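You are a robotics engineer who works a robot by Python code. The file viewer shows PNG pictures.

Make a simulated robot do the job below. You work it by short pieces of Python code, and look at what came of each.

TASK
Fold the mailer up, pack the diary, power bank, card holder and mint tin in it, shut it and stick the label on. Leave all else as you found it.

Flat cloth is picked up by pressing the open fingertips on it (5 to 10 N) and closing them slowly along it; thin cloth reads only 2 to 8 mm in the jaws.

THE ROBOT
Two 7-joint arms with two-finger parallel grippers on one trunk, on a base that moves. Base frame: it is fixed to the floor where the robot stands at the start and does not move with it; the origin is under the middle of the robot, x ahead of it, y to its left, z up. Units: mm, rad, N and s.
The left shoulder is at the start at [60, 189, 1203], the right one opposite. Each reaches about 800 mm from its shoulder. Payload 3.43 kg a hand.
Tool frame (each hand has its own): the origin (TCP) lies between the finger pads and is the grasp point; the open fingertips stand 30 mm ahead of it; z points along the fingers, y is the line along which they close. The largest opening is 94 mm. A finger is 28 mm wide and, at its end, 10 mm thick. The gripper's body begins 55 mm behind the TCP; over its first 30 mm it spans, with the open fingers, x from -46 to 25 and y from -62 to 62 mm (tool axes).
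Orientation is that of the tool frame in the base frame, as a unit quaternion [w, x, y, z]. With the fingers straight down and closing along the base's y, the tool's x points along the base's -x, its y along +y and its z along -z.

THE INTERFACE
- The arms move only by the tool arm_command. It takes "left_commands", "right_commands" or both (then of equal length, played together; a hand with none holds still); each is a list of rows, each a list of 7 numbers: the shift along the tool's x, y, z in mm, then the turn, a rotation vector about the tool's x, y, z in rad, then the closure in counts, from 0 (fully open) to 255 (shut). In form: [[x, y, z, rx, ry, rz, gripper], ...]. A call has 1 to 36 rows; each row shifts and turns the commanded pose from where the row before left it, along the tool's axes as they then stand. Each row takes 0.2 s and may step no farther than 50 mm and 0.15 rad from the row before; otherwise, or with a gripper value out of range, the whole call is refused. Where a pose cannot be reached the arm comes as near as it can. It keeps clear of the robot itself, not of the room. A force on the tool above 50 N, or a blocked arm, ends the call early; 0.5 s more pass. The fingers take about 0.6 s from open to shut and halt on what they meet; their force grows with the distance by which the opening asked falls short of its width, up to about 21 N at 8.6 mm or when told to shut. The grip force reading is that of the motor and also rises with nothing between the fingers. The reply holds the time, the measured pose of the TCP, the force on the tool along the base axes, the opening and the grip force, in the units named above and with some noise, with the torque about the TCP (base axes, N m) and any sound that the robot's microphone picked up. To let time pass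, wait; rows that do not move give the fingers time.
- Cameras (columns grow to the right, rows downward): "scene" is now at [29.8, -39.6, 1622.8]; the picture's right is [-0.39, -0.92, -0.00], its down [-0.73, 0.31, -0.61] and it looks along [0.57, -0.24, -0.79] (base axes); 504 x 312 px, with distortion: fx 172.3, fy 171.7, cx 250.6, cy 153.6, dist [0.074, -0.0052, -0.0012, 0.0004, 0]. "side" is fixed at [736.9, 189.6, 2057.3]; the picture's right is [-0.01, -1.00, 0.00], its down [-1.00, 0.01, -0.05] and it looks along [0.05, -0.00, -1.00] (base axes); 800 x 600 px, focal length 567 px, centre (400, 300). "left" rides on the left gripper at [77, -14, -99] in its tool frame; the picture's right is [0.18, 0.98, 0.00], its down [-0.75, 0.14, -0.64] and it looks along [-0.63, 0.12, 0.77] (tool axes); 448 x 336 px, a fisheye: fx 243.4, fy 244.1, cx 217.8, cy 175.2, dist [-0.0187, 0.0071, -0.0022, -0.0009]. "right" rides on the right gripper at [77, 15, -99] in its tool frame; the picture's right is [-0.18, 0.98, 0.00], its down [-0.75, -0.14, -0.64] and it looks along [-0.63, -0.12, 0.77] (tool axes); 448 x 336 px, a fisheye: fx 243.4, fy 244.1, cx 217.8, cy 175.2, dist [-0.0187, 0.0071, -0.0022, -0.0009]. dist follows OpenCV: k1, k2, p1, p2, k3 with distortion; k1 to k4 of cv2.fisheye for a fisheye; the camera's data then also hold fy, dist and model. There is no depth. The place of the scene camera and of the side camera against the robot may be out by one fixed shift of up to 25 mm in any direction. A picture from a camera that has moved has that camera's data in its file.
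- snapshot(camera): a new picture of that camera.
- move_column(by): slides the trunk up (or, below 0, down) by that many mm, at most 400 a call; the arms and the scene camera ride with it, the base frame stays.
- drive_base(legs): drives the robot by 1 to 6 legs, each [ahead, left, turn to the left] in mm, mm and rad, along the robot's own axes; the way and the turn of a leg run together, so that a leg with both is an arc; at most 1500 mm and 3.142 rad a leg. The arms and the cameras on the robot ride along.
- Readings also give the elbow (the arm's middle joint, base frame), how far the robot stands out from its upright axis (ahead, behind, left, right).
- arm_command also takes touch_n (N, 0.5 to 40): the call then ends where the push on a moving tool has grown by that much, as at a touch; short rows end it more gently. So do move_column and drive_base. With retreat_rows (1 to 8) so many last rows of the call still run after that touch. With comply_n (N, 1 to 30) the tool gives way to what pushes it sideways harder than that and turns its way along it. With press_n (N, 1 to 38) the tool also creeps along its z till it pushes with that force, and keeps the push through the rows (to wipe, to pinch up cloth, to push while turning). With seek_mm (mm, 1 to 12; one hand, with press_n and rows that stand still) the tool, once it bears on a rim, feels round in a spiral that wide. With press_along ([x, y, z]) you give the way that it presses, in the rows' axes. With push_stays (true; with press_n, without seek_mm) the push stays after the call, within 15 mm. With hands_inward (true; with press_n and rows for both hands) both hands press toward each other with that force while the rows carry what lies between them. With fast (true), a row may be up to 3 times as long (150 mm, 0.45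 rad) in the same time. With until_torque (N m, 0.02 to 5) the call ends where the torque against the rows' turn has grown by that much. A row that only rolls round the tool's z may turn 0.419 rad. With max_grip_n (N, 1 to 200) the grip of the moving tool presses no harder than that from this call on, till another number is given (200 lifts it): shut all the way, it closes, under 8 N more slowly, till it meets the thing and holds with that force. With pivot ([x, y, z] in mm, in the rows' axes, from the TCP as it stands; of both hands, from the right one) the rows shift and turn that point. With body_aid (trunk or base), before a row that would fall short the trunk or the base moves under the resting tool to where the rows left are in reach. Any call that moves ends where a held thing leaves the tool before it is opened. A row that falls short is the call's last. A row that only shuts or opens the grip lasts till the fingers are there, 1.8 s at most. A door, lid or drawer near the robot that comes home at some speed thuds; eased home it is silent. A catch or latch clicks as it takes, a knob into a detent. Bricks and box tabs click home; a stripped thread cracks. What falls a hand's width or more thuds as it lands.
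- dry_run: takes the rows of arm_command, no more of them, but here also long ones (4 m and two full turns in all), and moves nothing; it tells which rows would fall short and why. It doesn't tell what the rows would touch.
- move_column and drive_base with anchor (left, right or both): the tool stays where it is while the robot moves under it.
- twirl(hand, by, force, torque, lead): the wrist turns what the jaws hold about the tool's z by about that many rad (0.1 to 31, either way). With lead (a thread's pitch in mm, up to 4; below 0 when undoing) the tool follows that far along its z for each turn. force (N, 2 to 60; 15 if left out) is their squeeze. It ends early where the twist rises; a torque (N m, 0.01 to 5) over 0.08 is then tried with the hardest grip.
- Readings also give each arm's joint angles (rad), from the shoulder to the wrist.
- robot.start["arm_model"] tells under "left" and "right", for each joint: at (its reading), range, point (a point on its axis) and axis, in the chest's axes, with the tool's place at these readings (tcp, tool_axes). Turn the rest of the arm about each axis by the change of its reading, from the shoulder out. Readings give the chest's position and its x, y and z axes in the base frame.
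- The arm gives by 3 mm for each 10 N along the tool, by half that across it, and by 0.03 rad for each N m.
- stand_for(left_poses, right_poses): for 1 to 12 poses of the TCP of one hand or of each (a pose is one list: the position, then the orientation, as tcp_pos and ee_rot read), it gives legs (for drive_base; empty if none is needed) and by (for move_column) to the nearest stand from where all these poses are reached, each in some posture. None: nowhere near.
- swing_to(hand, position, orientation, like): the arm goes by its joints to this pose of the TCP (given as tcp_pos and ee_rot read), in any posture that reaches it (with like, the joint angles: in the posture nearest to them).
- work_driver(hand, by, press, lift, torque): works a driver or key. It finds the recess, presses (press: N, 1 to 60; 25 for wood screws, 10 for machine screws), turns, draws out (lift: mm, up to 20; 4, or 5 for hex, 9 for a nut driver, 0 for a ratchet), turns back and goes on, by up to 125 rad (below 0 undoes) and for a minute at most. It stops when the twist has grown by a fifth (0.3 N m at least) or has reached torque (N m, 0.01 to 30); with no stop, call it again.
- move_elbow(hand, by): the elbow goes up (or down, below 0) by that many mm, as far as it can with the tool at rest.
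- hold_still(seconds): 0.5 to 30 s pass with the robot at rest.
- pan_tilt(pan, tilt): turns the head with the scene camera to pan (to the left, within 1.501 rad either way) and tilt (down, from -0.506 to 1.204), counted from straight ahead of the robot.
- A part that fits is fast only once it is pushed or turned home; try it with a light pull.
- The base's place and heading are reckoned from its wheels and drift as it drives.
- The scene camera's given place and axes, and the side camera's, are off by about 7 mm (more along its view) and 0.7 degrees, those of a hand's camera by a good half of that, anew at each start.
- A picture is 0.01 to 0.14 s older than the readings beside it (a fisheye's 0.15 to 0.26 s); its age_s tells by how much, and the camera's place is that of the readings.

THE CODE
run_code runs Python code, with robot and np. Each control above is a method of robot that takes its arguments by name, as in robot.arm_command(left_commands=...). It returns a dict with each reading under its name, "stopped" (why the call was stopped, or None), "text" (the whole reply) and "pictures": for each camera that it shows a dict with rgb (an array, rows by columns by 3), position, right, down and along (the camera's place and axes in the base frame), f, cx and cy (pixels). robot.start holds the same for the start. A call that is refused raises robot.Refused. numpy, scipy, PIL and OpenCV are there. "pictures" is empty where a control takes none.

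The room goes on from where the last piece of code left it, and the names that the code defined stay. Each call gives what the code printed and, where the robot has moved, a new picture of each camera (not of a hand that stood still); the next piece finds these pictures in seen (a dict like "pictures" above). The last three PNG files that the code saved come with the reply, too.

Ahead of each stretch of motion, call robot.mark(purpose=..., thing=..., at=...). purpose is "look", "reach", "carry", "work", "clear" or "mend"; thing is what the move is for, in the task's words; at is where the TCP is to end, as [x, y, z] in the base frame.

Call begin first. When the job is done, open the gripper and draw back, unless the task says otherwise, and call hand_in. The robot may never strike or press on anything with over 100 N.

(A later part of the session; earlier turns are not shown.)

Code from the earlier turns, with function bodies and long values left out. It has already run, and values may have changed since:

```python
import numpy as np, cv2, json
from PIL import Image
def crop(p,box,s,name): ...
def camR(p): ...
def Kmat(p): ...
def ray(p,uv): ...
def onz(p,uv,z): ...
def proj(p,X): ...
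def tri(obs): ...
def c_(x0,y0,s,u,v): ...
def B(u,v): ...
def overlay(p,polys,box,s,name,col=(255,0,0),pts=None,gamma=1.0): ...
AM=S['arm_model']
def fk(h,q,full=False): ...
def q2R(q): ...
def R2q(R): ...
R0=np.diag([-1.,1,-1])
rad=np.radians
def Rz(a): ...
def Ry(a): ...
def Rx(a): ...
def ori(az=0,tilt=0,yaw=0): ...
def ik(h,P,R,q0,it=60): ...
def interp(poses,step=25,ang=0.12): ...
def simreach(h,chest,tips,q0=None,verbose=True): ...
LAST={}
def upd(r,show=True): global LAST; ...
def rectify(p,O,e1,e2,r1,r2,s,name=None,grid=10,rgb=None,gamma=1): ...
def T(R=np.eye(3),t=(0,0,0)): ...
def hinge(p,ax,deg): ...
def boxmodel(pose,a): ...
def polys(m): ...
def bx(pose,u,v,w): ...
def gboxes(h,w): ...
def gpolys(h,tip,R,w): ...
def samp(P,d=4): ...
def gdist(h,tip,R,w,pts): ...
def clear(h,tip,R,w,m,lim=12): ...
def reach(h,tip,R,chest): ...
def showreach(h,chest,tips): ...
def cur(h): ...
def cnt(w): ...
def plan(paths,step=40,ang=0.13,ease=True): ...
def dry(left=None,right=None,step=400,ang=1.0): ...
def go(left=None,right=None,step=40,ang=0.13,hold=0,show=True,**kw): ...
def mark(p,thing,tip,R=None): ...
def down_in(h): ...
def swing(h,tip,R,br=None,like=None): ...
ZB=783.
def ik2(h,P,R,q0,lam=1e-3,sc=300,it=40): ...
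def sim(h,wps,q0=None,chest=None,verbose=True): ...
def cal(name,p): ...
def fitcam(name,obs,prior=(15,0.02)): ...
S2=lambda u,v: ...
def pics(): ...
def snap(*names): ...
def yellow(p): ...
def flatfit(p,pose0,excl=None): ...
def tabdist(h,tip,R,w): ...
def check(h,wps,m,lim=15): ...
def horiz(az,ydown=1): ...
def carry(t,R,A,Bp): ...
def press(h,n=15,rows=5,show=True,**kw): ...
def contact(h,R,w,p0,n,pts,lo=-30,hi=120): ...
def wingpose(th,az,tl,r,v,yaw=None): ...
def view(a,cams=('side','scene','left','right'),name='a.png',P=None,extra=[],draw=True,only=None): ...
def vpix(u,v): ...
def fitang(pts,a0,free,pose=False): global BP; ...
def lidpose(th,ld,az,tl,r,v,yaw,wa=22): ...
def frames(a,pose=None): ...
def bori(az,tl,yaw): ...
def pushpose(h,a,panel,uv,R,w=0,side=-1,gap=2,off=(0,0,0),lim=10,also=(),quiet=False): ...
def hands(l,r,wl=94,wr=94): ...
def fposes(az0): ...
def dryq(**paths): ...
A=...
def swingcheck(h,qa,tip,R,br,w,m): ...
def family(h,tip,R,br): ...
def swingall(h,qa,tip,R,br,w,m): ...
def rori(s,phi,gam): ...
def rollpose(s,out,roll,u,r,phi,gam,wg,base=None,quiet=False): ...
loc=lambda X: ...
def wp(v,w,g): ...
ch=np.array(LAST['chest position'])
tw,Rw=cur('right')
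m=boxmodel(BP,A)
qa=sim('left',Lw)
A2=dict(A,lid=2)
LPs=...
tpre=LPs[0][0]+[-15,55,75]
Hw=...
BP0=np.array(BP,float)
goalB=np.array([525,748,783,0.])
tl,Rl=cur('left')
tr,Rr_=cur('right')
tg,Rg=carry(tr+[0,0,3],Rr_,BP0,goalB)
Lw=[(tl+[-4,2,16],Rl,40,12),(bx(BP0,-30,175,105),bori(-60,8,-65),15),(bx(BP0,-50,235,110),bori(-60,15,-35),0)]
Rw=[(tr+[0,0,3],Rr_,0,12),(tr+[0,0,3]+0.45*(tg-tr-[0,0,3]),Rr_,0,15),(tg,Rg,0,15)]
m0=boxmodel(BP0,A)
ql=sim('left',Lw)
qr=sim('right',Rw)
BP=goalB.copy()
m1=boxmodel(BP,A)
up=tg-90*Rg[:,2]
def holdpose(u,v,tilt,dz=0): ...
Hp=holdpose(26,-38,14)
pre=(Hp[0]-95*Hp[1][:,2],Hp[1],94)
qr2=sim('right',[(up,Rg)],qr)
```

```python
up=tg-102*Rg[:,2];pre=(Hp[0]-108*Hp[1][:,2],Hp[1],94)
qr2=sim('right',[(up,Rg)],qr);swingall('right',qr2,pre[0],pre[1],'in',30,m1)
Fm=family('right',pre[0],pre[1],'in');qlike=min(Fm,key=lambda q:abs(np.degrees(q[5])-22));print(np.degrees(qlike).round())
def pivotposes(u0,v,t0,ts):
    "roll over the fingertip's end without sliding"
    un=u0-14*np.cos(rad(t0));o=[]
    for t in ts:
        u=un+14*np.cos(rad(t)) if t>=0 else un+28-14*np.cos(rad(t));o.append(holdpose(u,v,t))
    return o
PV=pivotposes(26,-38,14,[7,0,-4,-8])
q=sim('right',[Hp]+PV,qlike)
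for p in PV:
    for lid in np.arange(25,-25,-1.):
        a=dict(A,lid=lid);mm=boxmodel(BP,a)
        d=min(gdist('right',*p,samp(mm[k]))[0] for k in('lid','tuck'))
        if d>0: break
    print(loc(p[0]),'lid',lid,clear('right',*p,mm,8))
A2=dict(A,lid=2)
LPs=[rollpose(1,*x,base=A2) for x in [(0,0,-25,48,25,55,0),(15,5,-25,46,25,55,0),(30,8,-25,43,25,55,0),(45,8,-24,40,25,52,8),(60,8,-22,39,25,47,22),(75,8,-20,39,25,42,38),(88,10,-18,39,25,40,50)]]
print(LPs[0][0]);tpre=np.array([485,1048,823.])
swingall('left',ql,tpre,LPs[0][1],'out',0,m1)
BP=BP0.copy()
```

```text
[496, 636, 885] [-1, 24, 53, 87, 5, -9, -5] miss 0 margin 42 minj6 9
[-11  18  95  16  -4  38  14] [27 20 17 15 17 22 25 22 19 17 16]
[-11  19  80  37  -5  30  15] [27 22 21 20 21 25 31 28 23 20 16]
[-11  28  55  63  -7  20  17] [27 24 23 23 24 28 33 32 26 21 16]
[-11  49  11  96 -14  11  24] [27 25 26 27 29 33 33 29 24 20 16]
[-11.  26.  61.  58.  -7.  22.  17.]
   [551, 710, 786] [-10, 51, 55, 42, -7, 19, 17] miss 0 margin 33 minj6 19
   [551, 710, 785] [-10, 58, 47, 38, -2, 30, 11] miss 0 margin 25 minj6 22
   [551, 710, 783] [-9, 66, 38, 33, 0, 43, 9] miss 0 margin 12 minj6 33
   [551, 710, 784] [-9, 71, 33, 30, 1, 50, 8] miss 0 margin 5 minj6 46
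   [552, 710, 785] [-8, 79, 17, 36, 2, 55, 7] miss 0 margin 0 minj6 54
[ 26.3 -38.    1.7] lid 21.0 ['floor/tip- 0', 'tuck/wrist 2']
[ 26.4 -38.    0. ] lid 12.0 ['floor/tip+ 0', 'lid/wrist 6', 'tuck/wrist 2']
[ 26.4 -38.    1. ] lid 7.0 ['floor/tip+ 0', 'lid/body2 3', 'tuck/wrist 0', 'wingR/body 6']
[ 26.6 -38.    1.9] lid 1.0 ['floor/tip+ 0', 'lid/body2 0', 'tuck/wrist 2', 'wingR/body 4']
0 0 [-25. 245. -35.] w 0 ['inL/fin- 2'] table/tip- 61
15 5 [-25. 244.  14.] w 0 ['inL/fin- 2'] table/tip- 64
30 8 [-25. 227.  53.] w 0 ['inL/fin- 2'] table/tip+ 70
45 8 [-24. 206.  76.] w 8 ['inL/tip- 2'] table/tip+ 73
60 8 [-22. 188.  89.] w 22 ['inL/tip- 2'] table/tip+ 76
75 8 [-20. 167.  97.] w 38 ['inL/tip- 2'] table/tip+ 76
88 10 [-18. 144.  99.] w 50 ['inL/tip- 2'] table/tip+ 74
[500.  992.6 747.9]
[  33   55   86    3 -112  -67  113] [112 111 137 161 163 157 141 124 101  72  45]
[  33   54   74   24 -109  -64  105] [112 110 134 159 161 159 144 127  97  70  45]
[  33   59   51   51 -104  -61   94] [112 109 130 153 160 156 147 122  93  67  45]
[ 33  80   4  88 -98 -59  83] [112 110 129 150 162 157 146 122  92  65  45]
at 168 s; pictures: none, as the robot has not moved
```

```python
print(np.degrees(AM['left']['range']).round().tolist())
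RL=[(90,32,-16,38,26,38,56),(90,55,-14,36,25,35,56),(90,85,-12,33,25,29,50),(90,100,-9,35,25,25,None),(90,120,-3,39,25,17,None),(90,140,3,47,25,9,None),(90,155,8,54,25,4,None),(90,168,11,58,25,1,None)]
LL=[(0,0,-25,48,25,55,0),(15,5,-25,46,25,55,0),(30,8,-25,43,25,55,0),(45,8,-24,40,25,52,8),(60,8,-22,39,25,47,22),(75,8,-20,39,25,42,38),(88,10,-18,39,25,40,50)]
BP=goalB.copy();base=[rollpose(1,*x,base=A2,quiet=True) for x in LL+RL]
for G in (BP0,np.array([508,758,783,0.])):
    BP=G.copy();print('--',G)
    Ls=[carry(p[0],p[1],goalB,G)+(p[2],) for p in base]
    tpre=Ls[0][0]+[-15,55,75]
    Fm=family('left',tpre,Ls[0][1],'out');q0=Fm[len(Fm)//2]
    sim('left',Ls[::2],q0)
    Hp=holdpose(26,-38,14);pre=(Hp[0]-108*Hp[1][:,2],Hp[1],94)
    Fm=family('right',pre[0],pre[1],'in');qlike=min(Fm,key=lambda q:abs(np.degrees(q[5])-17));print(np.degrees(qlike).round())
    PV=pivotposes(26,-38,14,[7,0,-4,-8]);q=sim('right',[Hp]+PV,qlike)
    print([hands(p,PV[-1],p[2],94) for p in Ls[7::2]])
BP=BP0.copy()
```

```text
[[-129.0, 129.0], [-18.0, 155.0], [-26.0, 95.0], [2.0, 147.0], [-164.0, 164.0], [-115.0, 55.0], [-172.0, 172.0]]
-- [502.4 798.1 783.    1.3]
   [472, 1042, 748] [33, 74, 56, 32, -103, -61, 95] miss 0 margin 30 minj6 61
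   [472, 1024, 836] [31, 48, 68, 46, -101, -60, 94] miss 0 margin 27 minj6 60
   [476, 985, 872] [22, 29, 76, 57, -93, -50, 92] miss 0 margin 19 minj6 50
   [481, 942, 882] [12, 20, 80, 61, -85, -41, 91] miss 0 margin 15 minj6 41
   [486, 912, 869] [4, 19, 82, 59, -78, -33, 89] miss 0 margin 13 minj6 33
   [491, 897, 851] [-4, 19, 84, 55, -72, -21, 87] miss 0 margin 11 minj6 21
   [503, 896, 823] [-14, 24, 84, 46, -68, -2, 85] miss 0 margin 11 minj6 2
   [511, 904, 801] [-16, 32, 82, 40, -69, 7, 85] miss 0 margin 12 minj6 0
[-18.  30.  48.  72. -14.  17.  29.]
   [529, 761, 786] [-17, 53, 45, 56, -15, 14, 30] miss 0 margin 38 minj6 14
   [530, 761, 785] [-16, 59, 36, 53, -4, 24, 18] miss 0 margin 31 minj6 16
   [530, 761, 783] [-15, 66, 30, 48, 0, 37, 14] miss 0 margin 18 minj6 27
   [530, 761, 784] [-15, 70, 26, 44, 1, 44, 12] miss 0 margin 11 minj6 40
   [530, 761, 785] [-14, 75, 21, 40, 2, 52, 11] miss 0 margin 3 minj6 48
[(79.9091606775723, 'tip-'), (55.461630278041866, 'tip-'), (46.59740776109597, 'tip-'), (32.924470097615824, 'body')]
-- [508. 758. 783.   0.]
   [483, 1003, 748] [27, 73, 57, 33, -98, -59, 94] miss 0 margin 31 minj6 59
   [483, 985, 836] [25, 47, 69, 47, -96, -59, 94] miss 0 margin 26 minj6 59
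   [486, 946, 872] [16, 29, 75, 57, -88, -49, 92] miss 0 margin 20 minj6 49
   [490, 902, 882] [5, 21, 79, 60, -80, -39, 91] miss 0 margin 16 minj6 39
   [494, 872, 869] [-3, 21, 80, 58, -74, -31, 90] miss 0 margin 15 minj6 31
   [499, 858, 851] [-10, 22, 80, 54, -69, -19, 89] miss 0 margin 15 minj6 19
   [511, 856, 823] [-19, 30, 76, 47, -67, 0, 88] miss 0 margin 15 minj6 0
   [519, 864, 801] [-21, 37, 73, 43, -68, 9, 87] miss 0 margin 19 minj6 2
[-13.  28.  51.  71. -11.  17.  22.]
   [534, 720, 786] [-12, 51, 48, 54, -12, 13, 23] miss 0 margin 39 minj6 13
   [534, 720, 785] [-11, 57, 40, 52, -3, 24, 14] miss 0 margin 31 minj6 16
   [534, 720, 783] [-10, 64, 34, 46, 0, 36, 10] miss 0 margin 19 minj6 27
   [534, 720, 784] [-10, 68, 29, 43, 1, 44, 9] miss 0 margin 11 minj6 40
   [535, 720, 785] [-10, 73, 24, 39, 2, 51, 9] miss 0 margin 4 minj6 48
[(79.90916067757233, 'tip-'), (55.46163027804204, 'tip-'), (46.597407761096115, 'tip-'), (32.92447009761592, 'body')]
at 168 s; pictures: none, as the robot has not moved
```

```python
BP=BP0.copy();m1=boxmodel(BP,A)
tr,Rr_=cur('right');up=tr-105*Rr_[:,2]
Hp=holdpose(26,-38,14);pre=(Hp[0]-108*Hp[1][:,2],Hp[1],94)
Fm=family('right',pre[0],pre[1],'in');qlike=min(Fm,key=lambda q:abs(np.degrees(q[5])-17))
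W=[(tr+[0,0,2],Rr_,26,10),(tr-45*Rr_[:,2],Rr_,28,25),(up,Rr_,50,35)]
check('right',W,m1);qr2=sim('right',W);swingall('right',qr2,pre[0],pre[1],'in',50,m1)
mark('clear','right side wall of the mailer',up,Rr_)
r=go(right=W,max_grip_n=200)
```

```text
clear: [(3.0, 'floor/tip+', [519, 685, 792]), (5.0, 'earfR/body', [519, 685, 792]), (11.0, 'earbR/tip+', [519, 685, 792]), (3.0, 'outR/body', [519, 685, 792]), (3.0, 'inR/body', [519, 685, 792]), (5.0, 'table/tip+', [519, 685, 792])]
   [519, 685, 792] [-8, 47, 48, 72, 16, -12, -9] miss 0 margin 47 minj6 12
   [500, 685, 831] [-9, 36, 51, 81, 16, -13, -9] miss 0 margin 44 minj6 13
   [475, 685, 885] [-9, 24, 51, 92, 18, -12, -10] miss 0 margin 42 minj6 12
[-18  15  92  26  -7  35  22] [32 21 16 14 18 25 29 25 22 18 16]
[-18  19  75  46  -9  27  24] [32 23 20 18 20 25 31 30 25 21 16]
[-18  27  54  67 -12  19  28] [32 24 22 21 22 26 31 33 27 22 16]
[-18  50   8 100 -25   9  41] [32 26 25 26 28 31 35 30 25 21 16]
t 170.3 stopped: None
left tip [502.2 915.5 849.2] dir [0.0, 0.0, -1.0] F [1.1, 1.3, 12.2] T [0.12, -0.05, -0.02] w 40.6 gf 0.0 q [-12, 43, 44, 58, 0, 34, -76]
right tip [472.4 685.1 881.8] dir [0.43, 0.0, -0.9] F [-0.5, 0.1, -0.6] T [-0.01, 0.0, 0.01] w 50.3 gf 0.0 q [-9, 23, 52, 93, 17, -13, -9]
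  > right joints allow a turn about the tool's z of: [5.411, -2.967]
  > stops so far: 1, the hardest at 74 N
at 170 s; pictures: scene, right, side
```

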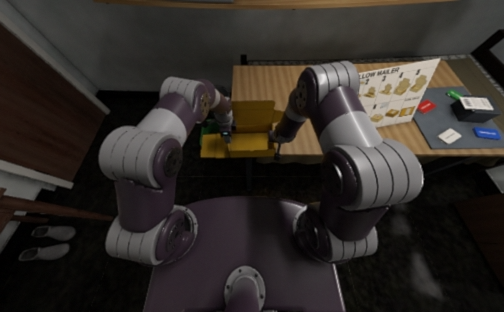

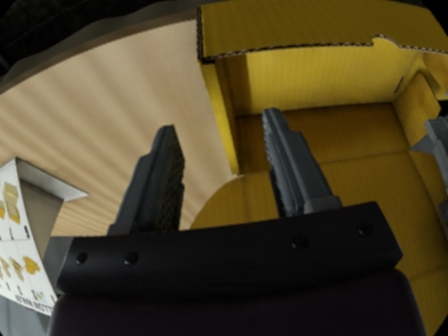

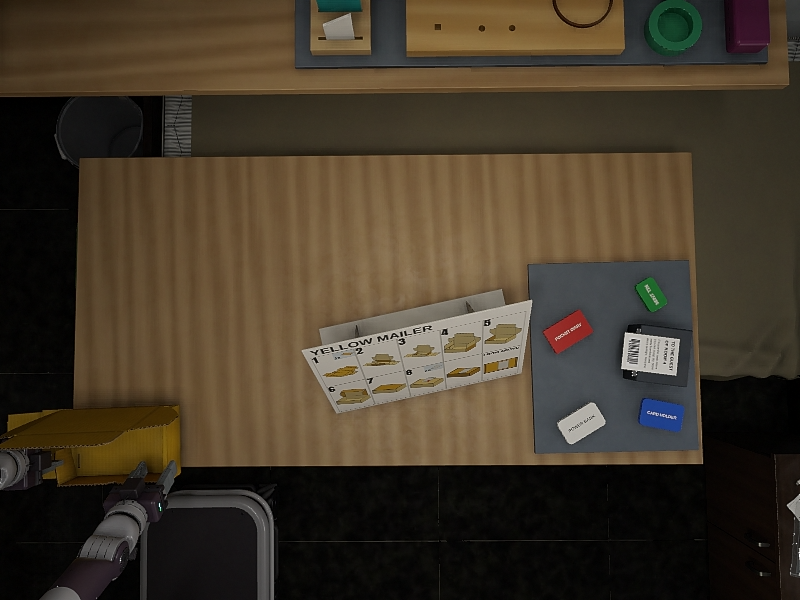

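```python
P=view(A)
```

```text
at 170 s; pictures: a.png
```

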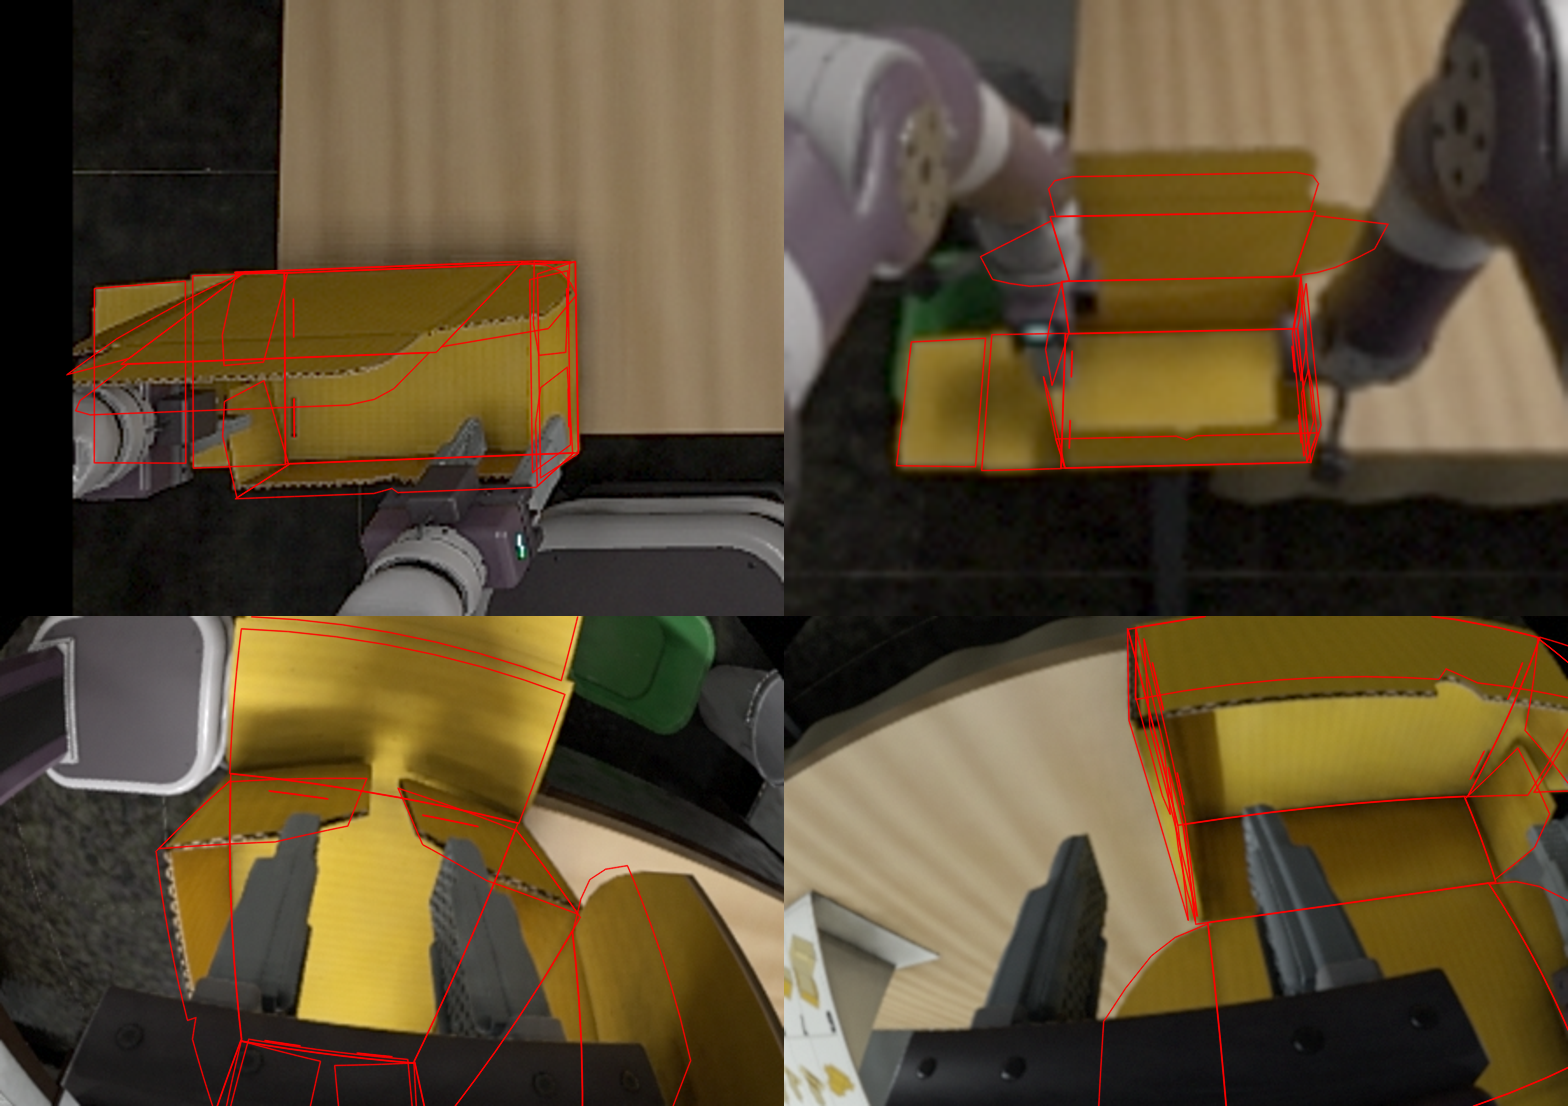

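```python
A['front']=87
mark('reach','mailer floor, to hold it down',Hp[0],Hp[1])
swing('right',pre[0],pre[1],like=qlike)
near=Hp[0]-7*Hp[1][:,2]
go(right=[(Hp[0]-45*Hp[1][:,2],Hp[1],94,32),(near,Hp[1],94,20)],show=False)
r=go(right=[(Hp[0]+[0,0,-3.5],Hp[1],94,3)],touch_n=12,hold=2)
print(loc(cur('right')[0]),loc(Hp[0]))
```

```text
t 171.5 stopped: None
left tip [502.2 915.4 849.2] dir [0.0, -0.0, -1.0] F [0.9, 1.7, 12.3] T [0.11, -0.06, 0.01] w 40.6 gf 0.0 q [-12, 43, 44, 58, 0, 34, -76]
right tip [504.1 761.1 891.6] dir [0.24, 0.01, -0.97] F [-0.6, 0.8, 0.5] T [0.0, -0.05, 0.01] w 50.3 gf 0.0 q [-18, 33, 41, 79, -16, 15, 32]
  > stops so far: 1, the hardest at 74 N
t 174.3 stopped: None
left tip [502.1 915.5 849.2] dir [0.0, -0.0, -1.0] F [0.9, 1.9, 11.8] T [0.14, -0.09, 0.0] w 40.6 gf 0.1 q [-12, 43, 44, 58, 0, 34, -76]
right tip [529.6 761.  786.8] dir [0.24, 0.01, -0.97] F [-2.8, -0.5, 6.7] T [-0.02, 0.16, 0.05] w 94.0 gf 0.0 q [-17, 55, 39, 61, -19, 12, 34]
  > right joints allow a turn about the tool's z of: [2.443, -4.014]
  > stops so far: 1, the hardest at 74 N
[ 26.3 -37.7   3.8] [ 26.  -38.    3.4]
at 174 s; pictures: scene, right, side
```

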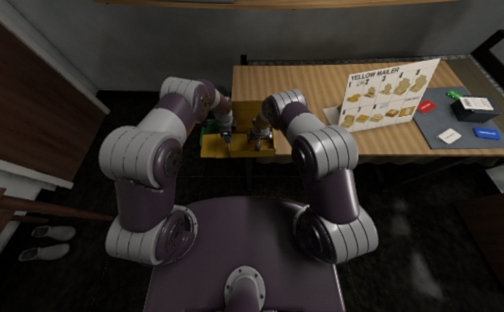

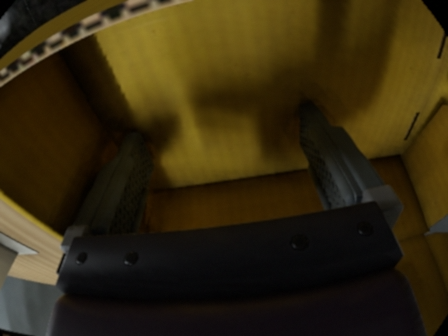

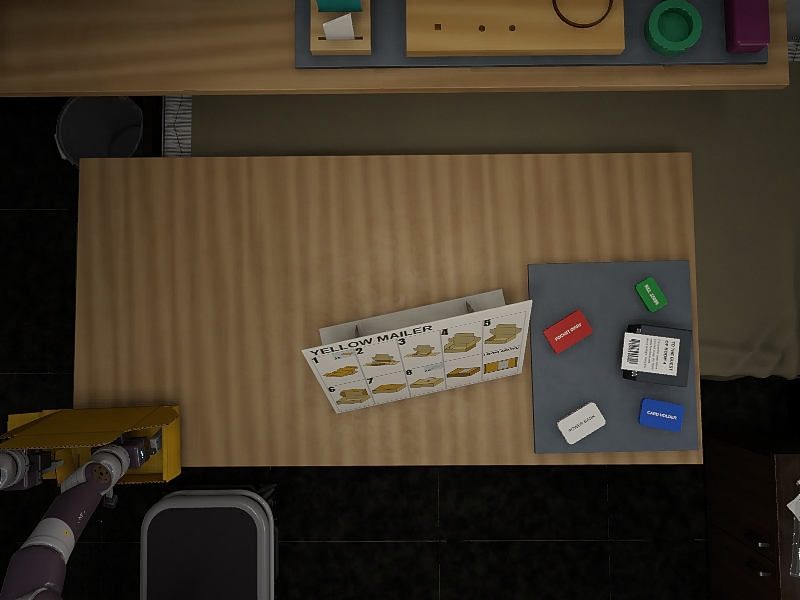

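```python
tl,Rl=cur('left');tr,Rr_=cur('right')
PV=pivotposes(26.3,-37.7,14,[8,0,-7]);PV=[(p[0]+[0,0,-1.3],p[1],94) for p in PV]
Lw=[(tl+[-4,2,16],Rl,40,12),(bx(BP,-30,175,105),bori(-60,8,-65),15),(bx(BP,-50,235,110),bori(-60,15,-35),0)]
sim('right',PV)
mark('work','lid of the mailer, leaned back from the left flap',PV[-1][0],PV[-1][1])
r=go(left=Lw,right=PV,step=30,ang=0.1,hold=2)
print(loc(cur('right')[0]))
P=view(dict(A,lid=2))
```

```text
[530, 761, 784] [-16, 61, 30, 60, -6, 21, 20] miss 0 margin 34 minj6 14
   [530, 761, 782] [-15, 68, 24, 54, 0, 35, 14] miss 0 margin 20 minj6 24
   [530, 761, 783] [-14, 76, 17, 46, 2, 48, 12] miss 0 margin 7 minj6 38
t 178.0 stopped: None
left tip [ 444.4 1030.2  889.2] dir [0.13, -0.22, -0.97] F [0.3, -1.0, 0.2] T [0.0, 0.0, 0.03] w 0.0 gf 16.2 q [12, 19, 59, 76, 36, 25, -79]
right tip [531.3 761.2 783.8] dir [-0.12, -0.0, -0.99] F [-4.1, -0.1, 9.5] T [-0.04, -0.28, -0.01] w 94.1 gf 0.0 q [-14, 74, 18, 47, 2, 47, 12]
  > left joints allow a turn about the tool's z of: [1.92, -4.887]
  > right joints allow a turn about the tool's z of: [2.793, -3.142]
  > stops so far: 1, the hardest at 74 N
[ 28.  -37.6   0.8]
at 178 s; pictures: scene, right, left, side, a.png
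```

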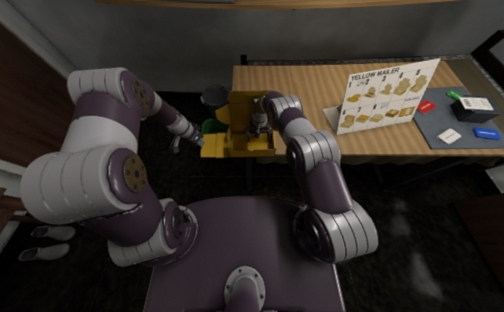

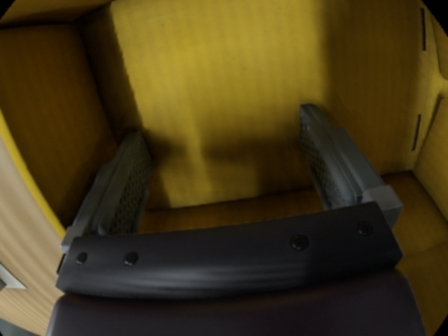

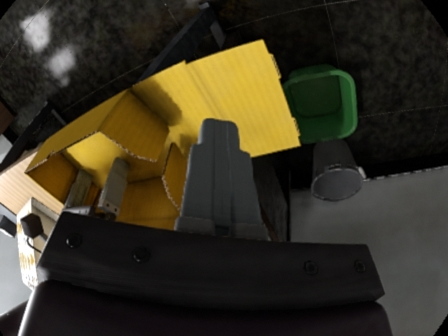

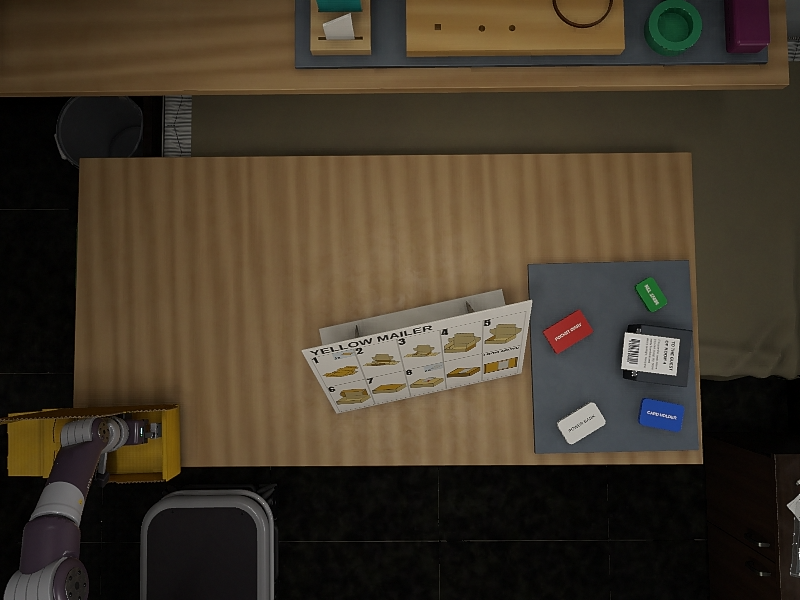

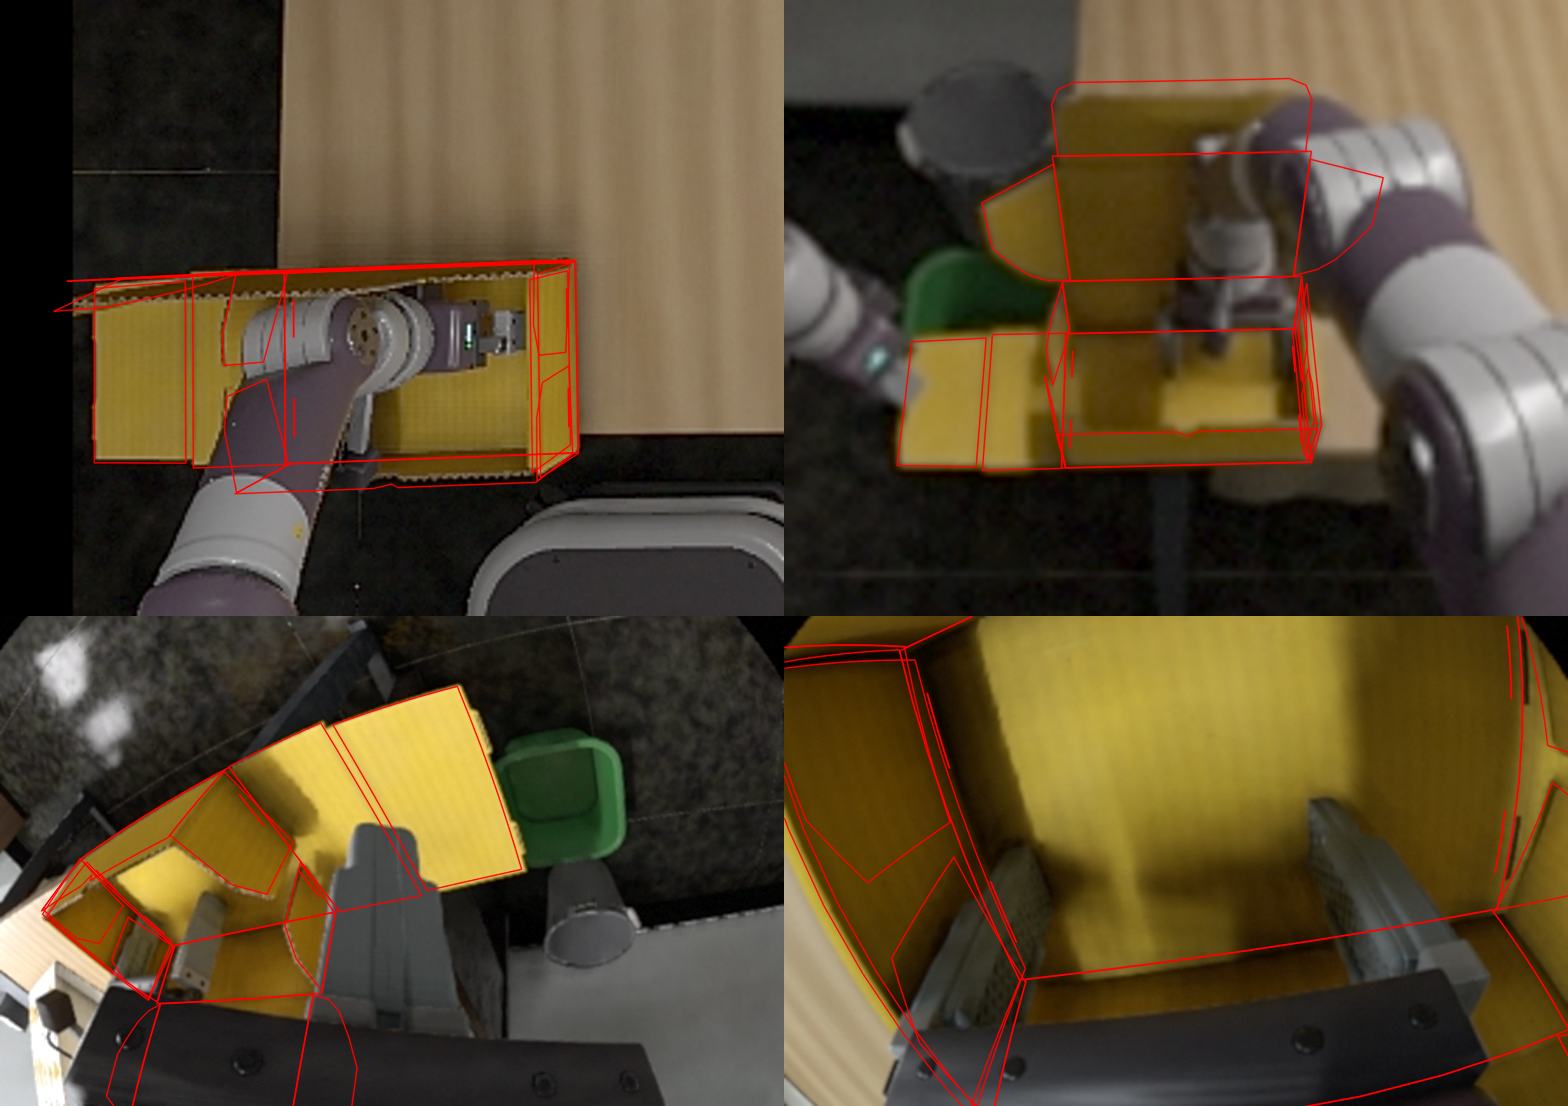

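```python
def pgap(P,Q):
    from scipy.spatial import cKDTree
    return cKDTree(samp(P,1.)).query(samp(Q,1.))[0].min()
for lid,wg in((5,12),(6,15),(6,19),(7,10)):
    mm=boxmodel(BP,dict(A,lid=lid,wingL=wg));print(lid,wg,loc(mm['wingL'][[3,4,5]]).tolist(),[round(pgap(boxmodel(BP,dict(A,outL=o,rollL=8))['inL'],mm['wingL']),1) for o in(50,60,65,70,80,90)])
a=dict(A,lid=6,wingL=15);mm=boxmodel(BP,a);pl=[np.r_[mm[k],mm[k][:1]] for k in('wingL','lid','tuck','inL','outL','back')]
i1=overlay(P['side'],pl,(0,385,100,485),7.8,None,gamma=.55);c=proj(P['scene'],bx(BP,80,100,170))[0].astype(int)
i2=overlay(P['scene'],pl,(c[0]-30,c[1]-35,c[0]+30,c[1]+25),13,None,gamma=.6)
Image.fromarray(np.hstack([i1,i2])).save('b.png')
```

```text
5 12 [[76.1, 153.9, 113.3], [74.7, 165.6, 134.4], [77.4, 165.6, 186.3]] [np.float64(38.4), np.float64(15.6), np.float64(6.7), np.float64(7.2), np.float64(9.1), np.float64(11.3)]
6 15 [[72.8, 153.3, 113.2], [70.4, 164.9, 134.3], [72.2, 164.9, 186.3]] [np.float64(38.5), np.float64(15.0), np.float64(3.2), np.float64(4.1), np.float64(7.4), np.float64(10.5)]
6 19 [[69.4, 152.2, 113.4], [66.2, 163.6, 134.5], [68.0, 163.6, 186.4]] [np.float64(39.3), np.float64(16.1), np.float64(3.7), np.float64(0.7), np.float64(5.5), np.float64(9.5)]
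7 10 [[76.4, 154.2, 112.9], [74.7, 166.0, 134.0], [75.6, 166.0, 186.0]] [np.float64(38.0), np.float64(15.1), np.float64(6.5), np.float64(7.5), np.float64(9.5), np.float64(11.6)]
at 178 s; pictures: b.png
```

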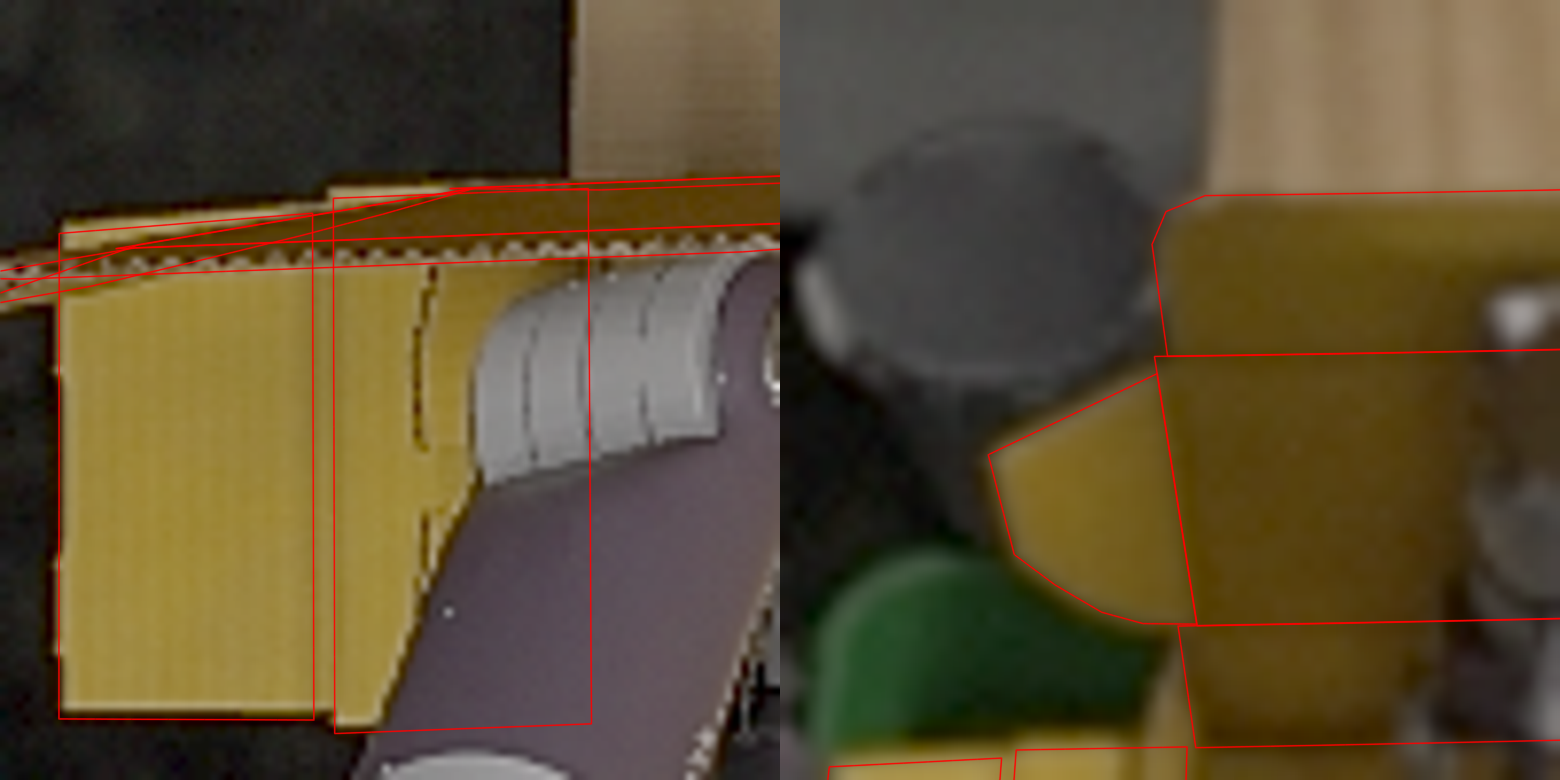

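```python
tr,Rr_=cur('right');u,v,w=loc(tr)
def hp2(t,t0=-7):
    uf=u+14*np.cos(rad(t0));R=bori(0,t,0)
    return (bx(BP,uf-14*np.cos(rad(t)),v,w+14*(abs(np.sin(rad(t)))-abs(np.sin(rad(t0))))-0.4),R,94)
sim('right',[hp2(-11.5)])
mark('work','lid of the mailer, leaned back from the left flap',*hp2(-11.5)[:2])
r=go(right=[hp2(-11.5)],ang=0.03,touch_n=10,hold=2)
BP[0]+=1.5
A2=dict(A,lid=-3)
LPs=[rollpose(1,*x,base=A2,quiet=True) for x in LL]
tpre=LPs[0][0]+[-15,55,75]
ql=np.array(LAST['left_joint angles']);swingall('left',ql,tpre,LPs[0][1],'out',0,boxmodel(BP,A2))
P=view(A2)
```

```text
[531, 761, 784] [-14, 92, -12, 56, 3, 55, 11] miss 1 margin 0 minj6 51
t 179.2 stopped: None
left tip [ 444.3 1030.1  889.3] dir [0.13, -0.22, -0.97] F [0.0, 0.7, 0.0] T [0.0, 0.0, -0.01] w 0.0 gf 16.6 q [12, 20, 58, 77, 36, 25, -79]
right tip [533.  762.  786.3] dir [-0.19, -0.0, -0.98] F [-3.2, -0.6, 14.1] T [-0.03, -0.56, 0.02] w 94.1 gf 0.0 q [-14, 83, 6, 48, 3, 55, 11]
  > right joints allow a turn about the tool's z of: [2.793, -3.142]
  > stops so far: 1, the hardest at 74 N
[  41   55   86    4 -117  -71  111] [102  88 108 137 146 142 129 115  97  70  45]
[  41   54   73   25 -114  -67  104] [102  88 105 132 144 144 131 117  92  68  45]
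[  41   59   50   52 -110  -63   93] [102  89 101 125 142 141 133 112  87  64  45]
[  41   82   -1   91 -105  -60   83] [102  91 101 123 139 142 132 112  86  62  45]
at 179 s; pictures: scene, right, side, a.png
```

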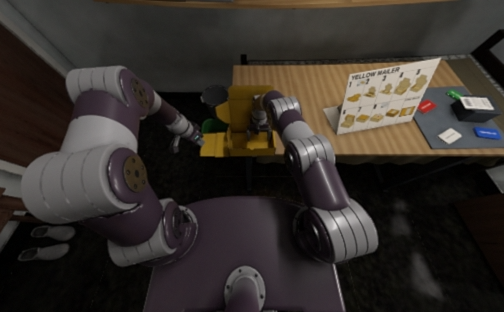

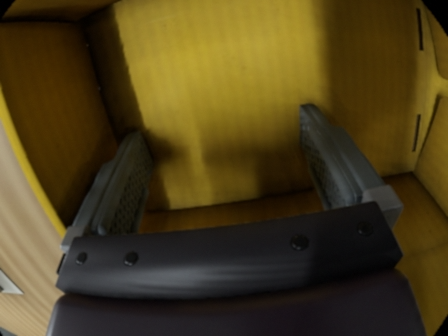

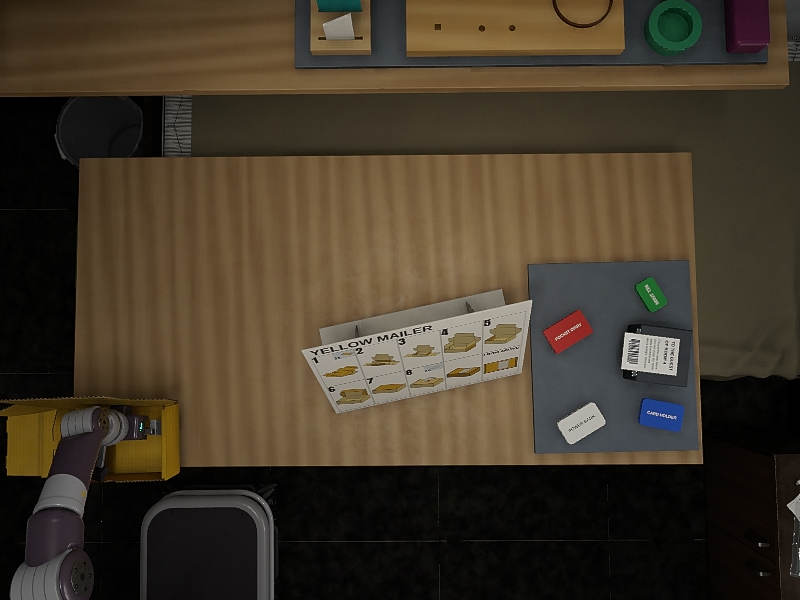

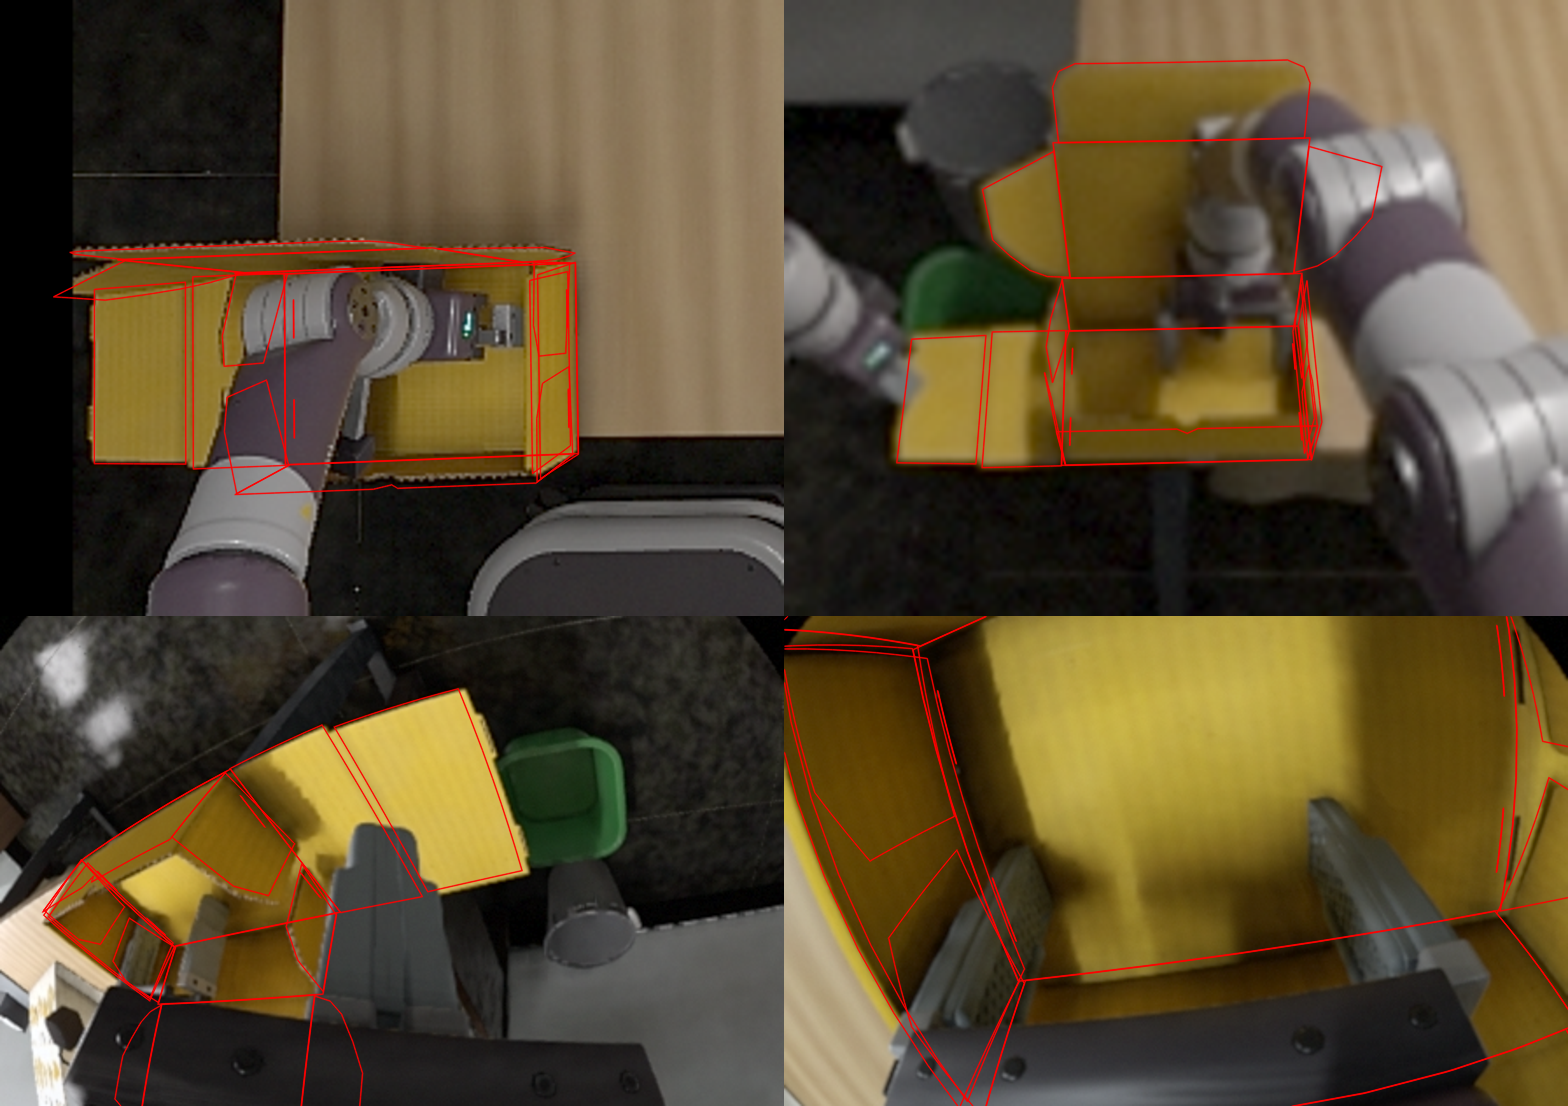

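```python
A2=dict(A,lid=-2);m1=boxmodel(BP,A2)
R1=LPs[0][1];tpre=bx(BP,-40,305,30)
swingall('left',ql,tpre,R1,'out',0,m1)
Fm=family('left',tpre,R1,'out');ql2=min(Fm,key=lambda q:abs(np.degrees(q[2])-55))
mark('reach','left flap of the mailer',LPs[0][0],R1)
swing('left',tpre,R1,like=ql2)
W=[(bx(BP,-33,285,-28),R1,0,30),(LPs[0][0]+[0,0,-4],R1,0,22)]
check('left',W,m1)
Ls=[rollpose(1,*x,base=A2,quiet=True) for x in LL+RL]
q=sim('left',W+Ls)
```

```text
[  42   58   83    2 -118  -71  111] [102  87 108 138 145 142 130 115  95  67  43]
[  42   57   71   24 -115  -68  103] [102  88 105 133 143 144 131 116  91  65  43]
[  42   61   54   46 -112  -64   95] [102  88 102 127 142 141 134 114  88  63  43]
[  42   77   14   79 -107  -61   85] [102  89 100 122 139 140 133 112  86  61  43]
t 182.6 stopped: None
left tip [ 456.7 1103.2  813.4] dir [0.44, -0.73, -0.52] F [-0.3, 0.5, -0.3] T [0.04, -0.01, -0.01] w 0.0 gf 16.3 q [42, 69, 30, 68, -108, -62, 88]
right tip [533.2 761.9 786.1] dir [-0.19, -0.0, -0.98] F [-3.8, -1.4, 14.0] T [0.05, -0.54, -0.02] w 94.1 gf 0.0 q [-14, 85, -1, 52, 3, 54, 11]
  > stops so far: 1, the hardest at 74 N
  clear: [(110.0, 'table/tip-', [473, 1042, 744]), (5.0, 'inL/fin-', [473, 1042, 744])]
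   [464, 1082, 755] [39, 81, 28, 59, -105, -61, 87] miss 0 margin 53 minj6 61
   [473, 1042, 744] [33, 82, 30, 59, -98, -59, 84] miss 0 margin 54 minj6 59
   [473, 1042, 748] [33, 81, 30, 60, -98, -59, 84] miss 0 margin 56 minj6 59
   [473, 1041, 797] [33, 69, 33, 69, -97, -59, 83] miss 0 margin 56 minj6 59
   [474, 1024, 836] [31, 60, 36, 77, -94, -59, 82] miss 0 margin 56 minj6 59
   [475, 1004, 859] [27, 52, 39, 83, -90, -56, 80] miss 0 margin 56 minj6 56
   [478, 985, 872] [22, 45, 41, 87, -83, -51, 77] miss 0 margin 54 minj6 51
   [480, 964, 880] [16, 40, 43, 91, -76, -46, 74] miss 0 margin 52 minj6 46
   [483, 942, 882] [12, 38, 44, 92, -71, -43, 72] miss 0 margin 51 minj6 43
   [485, 925, 878] [7, 36, 46, 91, -64, -42, 69] miss 0 margin 49 minj6 42
   [487, 912, 869] [4, 37, 46, 90, -60, -38, 68] miss 0 margin 49 minj6 38
   [490, 903, 857] [-1, 36, 48, 88, -52, -32, 63] miss 0 margin 47 minj6 32
   [493, 897, 851] [-4, 35, 49, 86, -47, -28, 60] miss 0 margin 46 minj6 28
   [499, 896, 839] [-9, 34, 53, 80, -34, -19, 50] miss 0 margin 42 minj6 19
   [505, 896, 823] [-14, 32, 64, 67, -10, -9, 27] miss 0 margin 31 minj6 9
   [510, 899, 810] [-16, 38, 57, 68, 24, -9, -7] miss 0 margin 28 minj6 7
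   [512, 904, 801] [-17, 44, 48, 73, 34, -12, -17] miss 0 margin 43 minj6 11
at 183 s; pictures: scene, left, side
```

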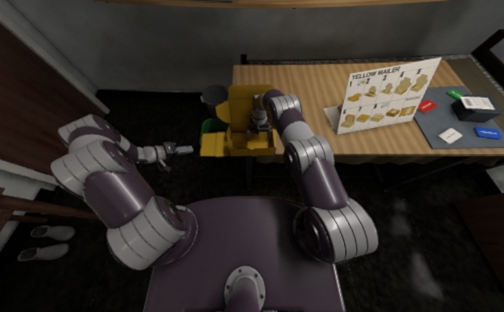

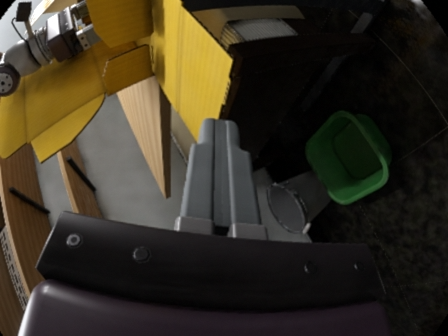

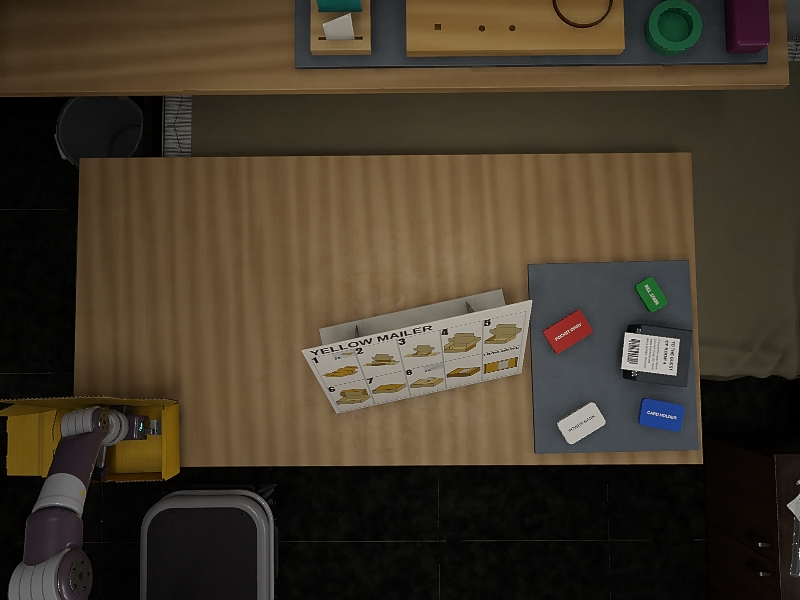

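```python
mark('work','left side wall of the mailer, folded up',Ls[4][0],Ls[4][1])
r=go(left=W+[p+(18,) for p in Ls[1:5]],hold=1)
P=view(dict(A2,outL=60,rollL=8))
```

```text
t 186.0 stopped: None
left tip [476.7 983.2 870.7] dir [0.44, -0.65, -0.62] F [0.2, -0.5, -0.9] T [0.04, -0.01, 0.0] w 21.6 gf 0.0 q [22, 46, 40, 88, -83, -51, 76]
right tip [533.4 762.  786.4] dir [-0.19, -0.0, -0.98] F [-2.1, -1.2, 12.7] T [0.05, -0.45, 0.02] w 94.1 gf 0.0 q [-14, 85, -1, 52, 3, 54, 11]
  > left joints allow a turn about the tool's z of: [4.712, -1.745]
  > stops so far: 1, the hardest at 74 N
at 186 s; pictures: scene, left, side, a.png
```

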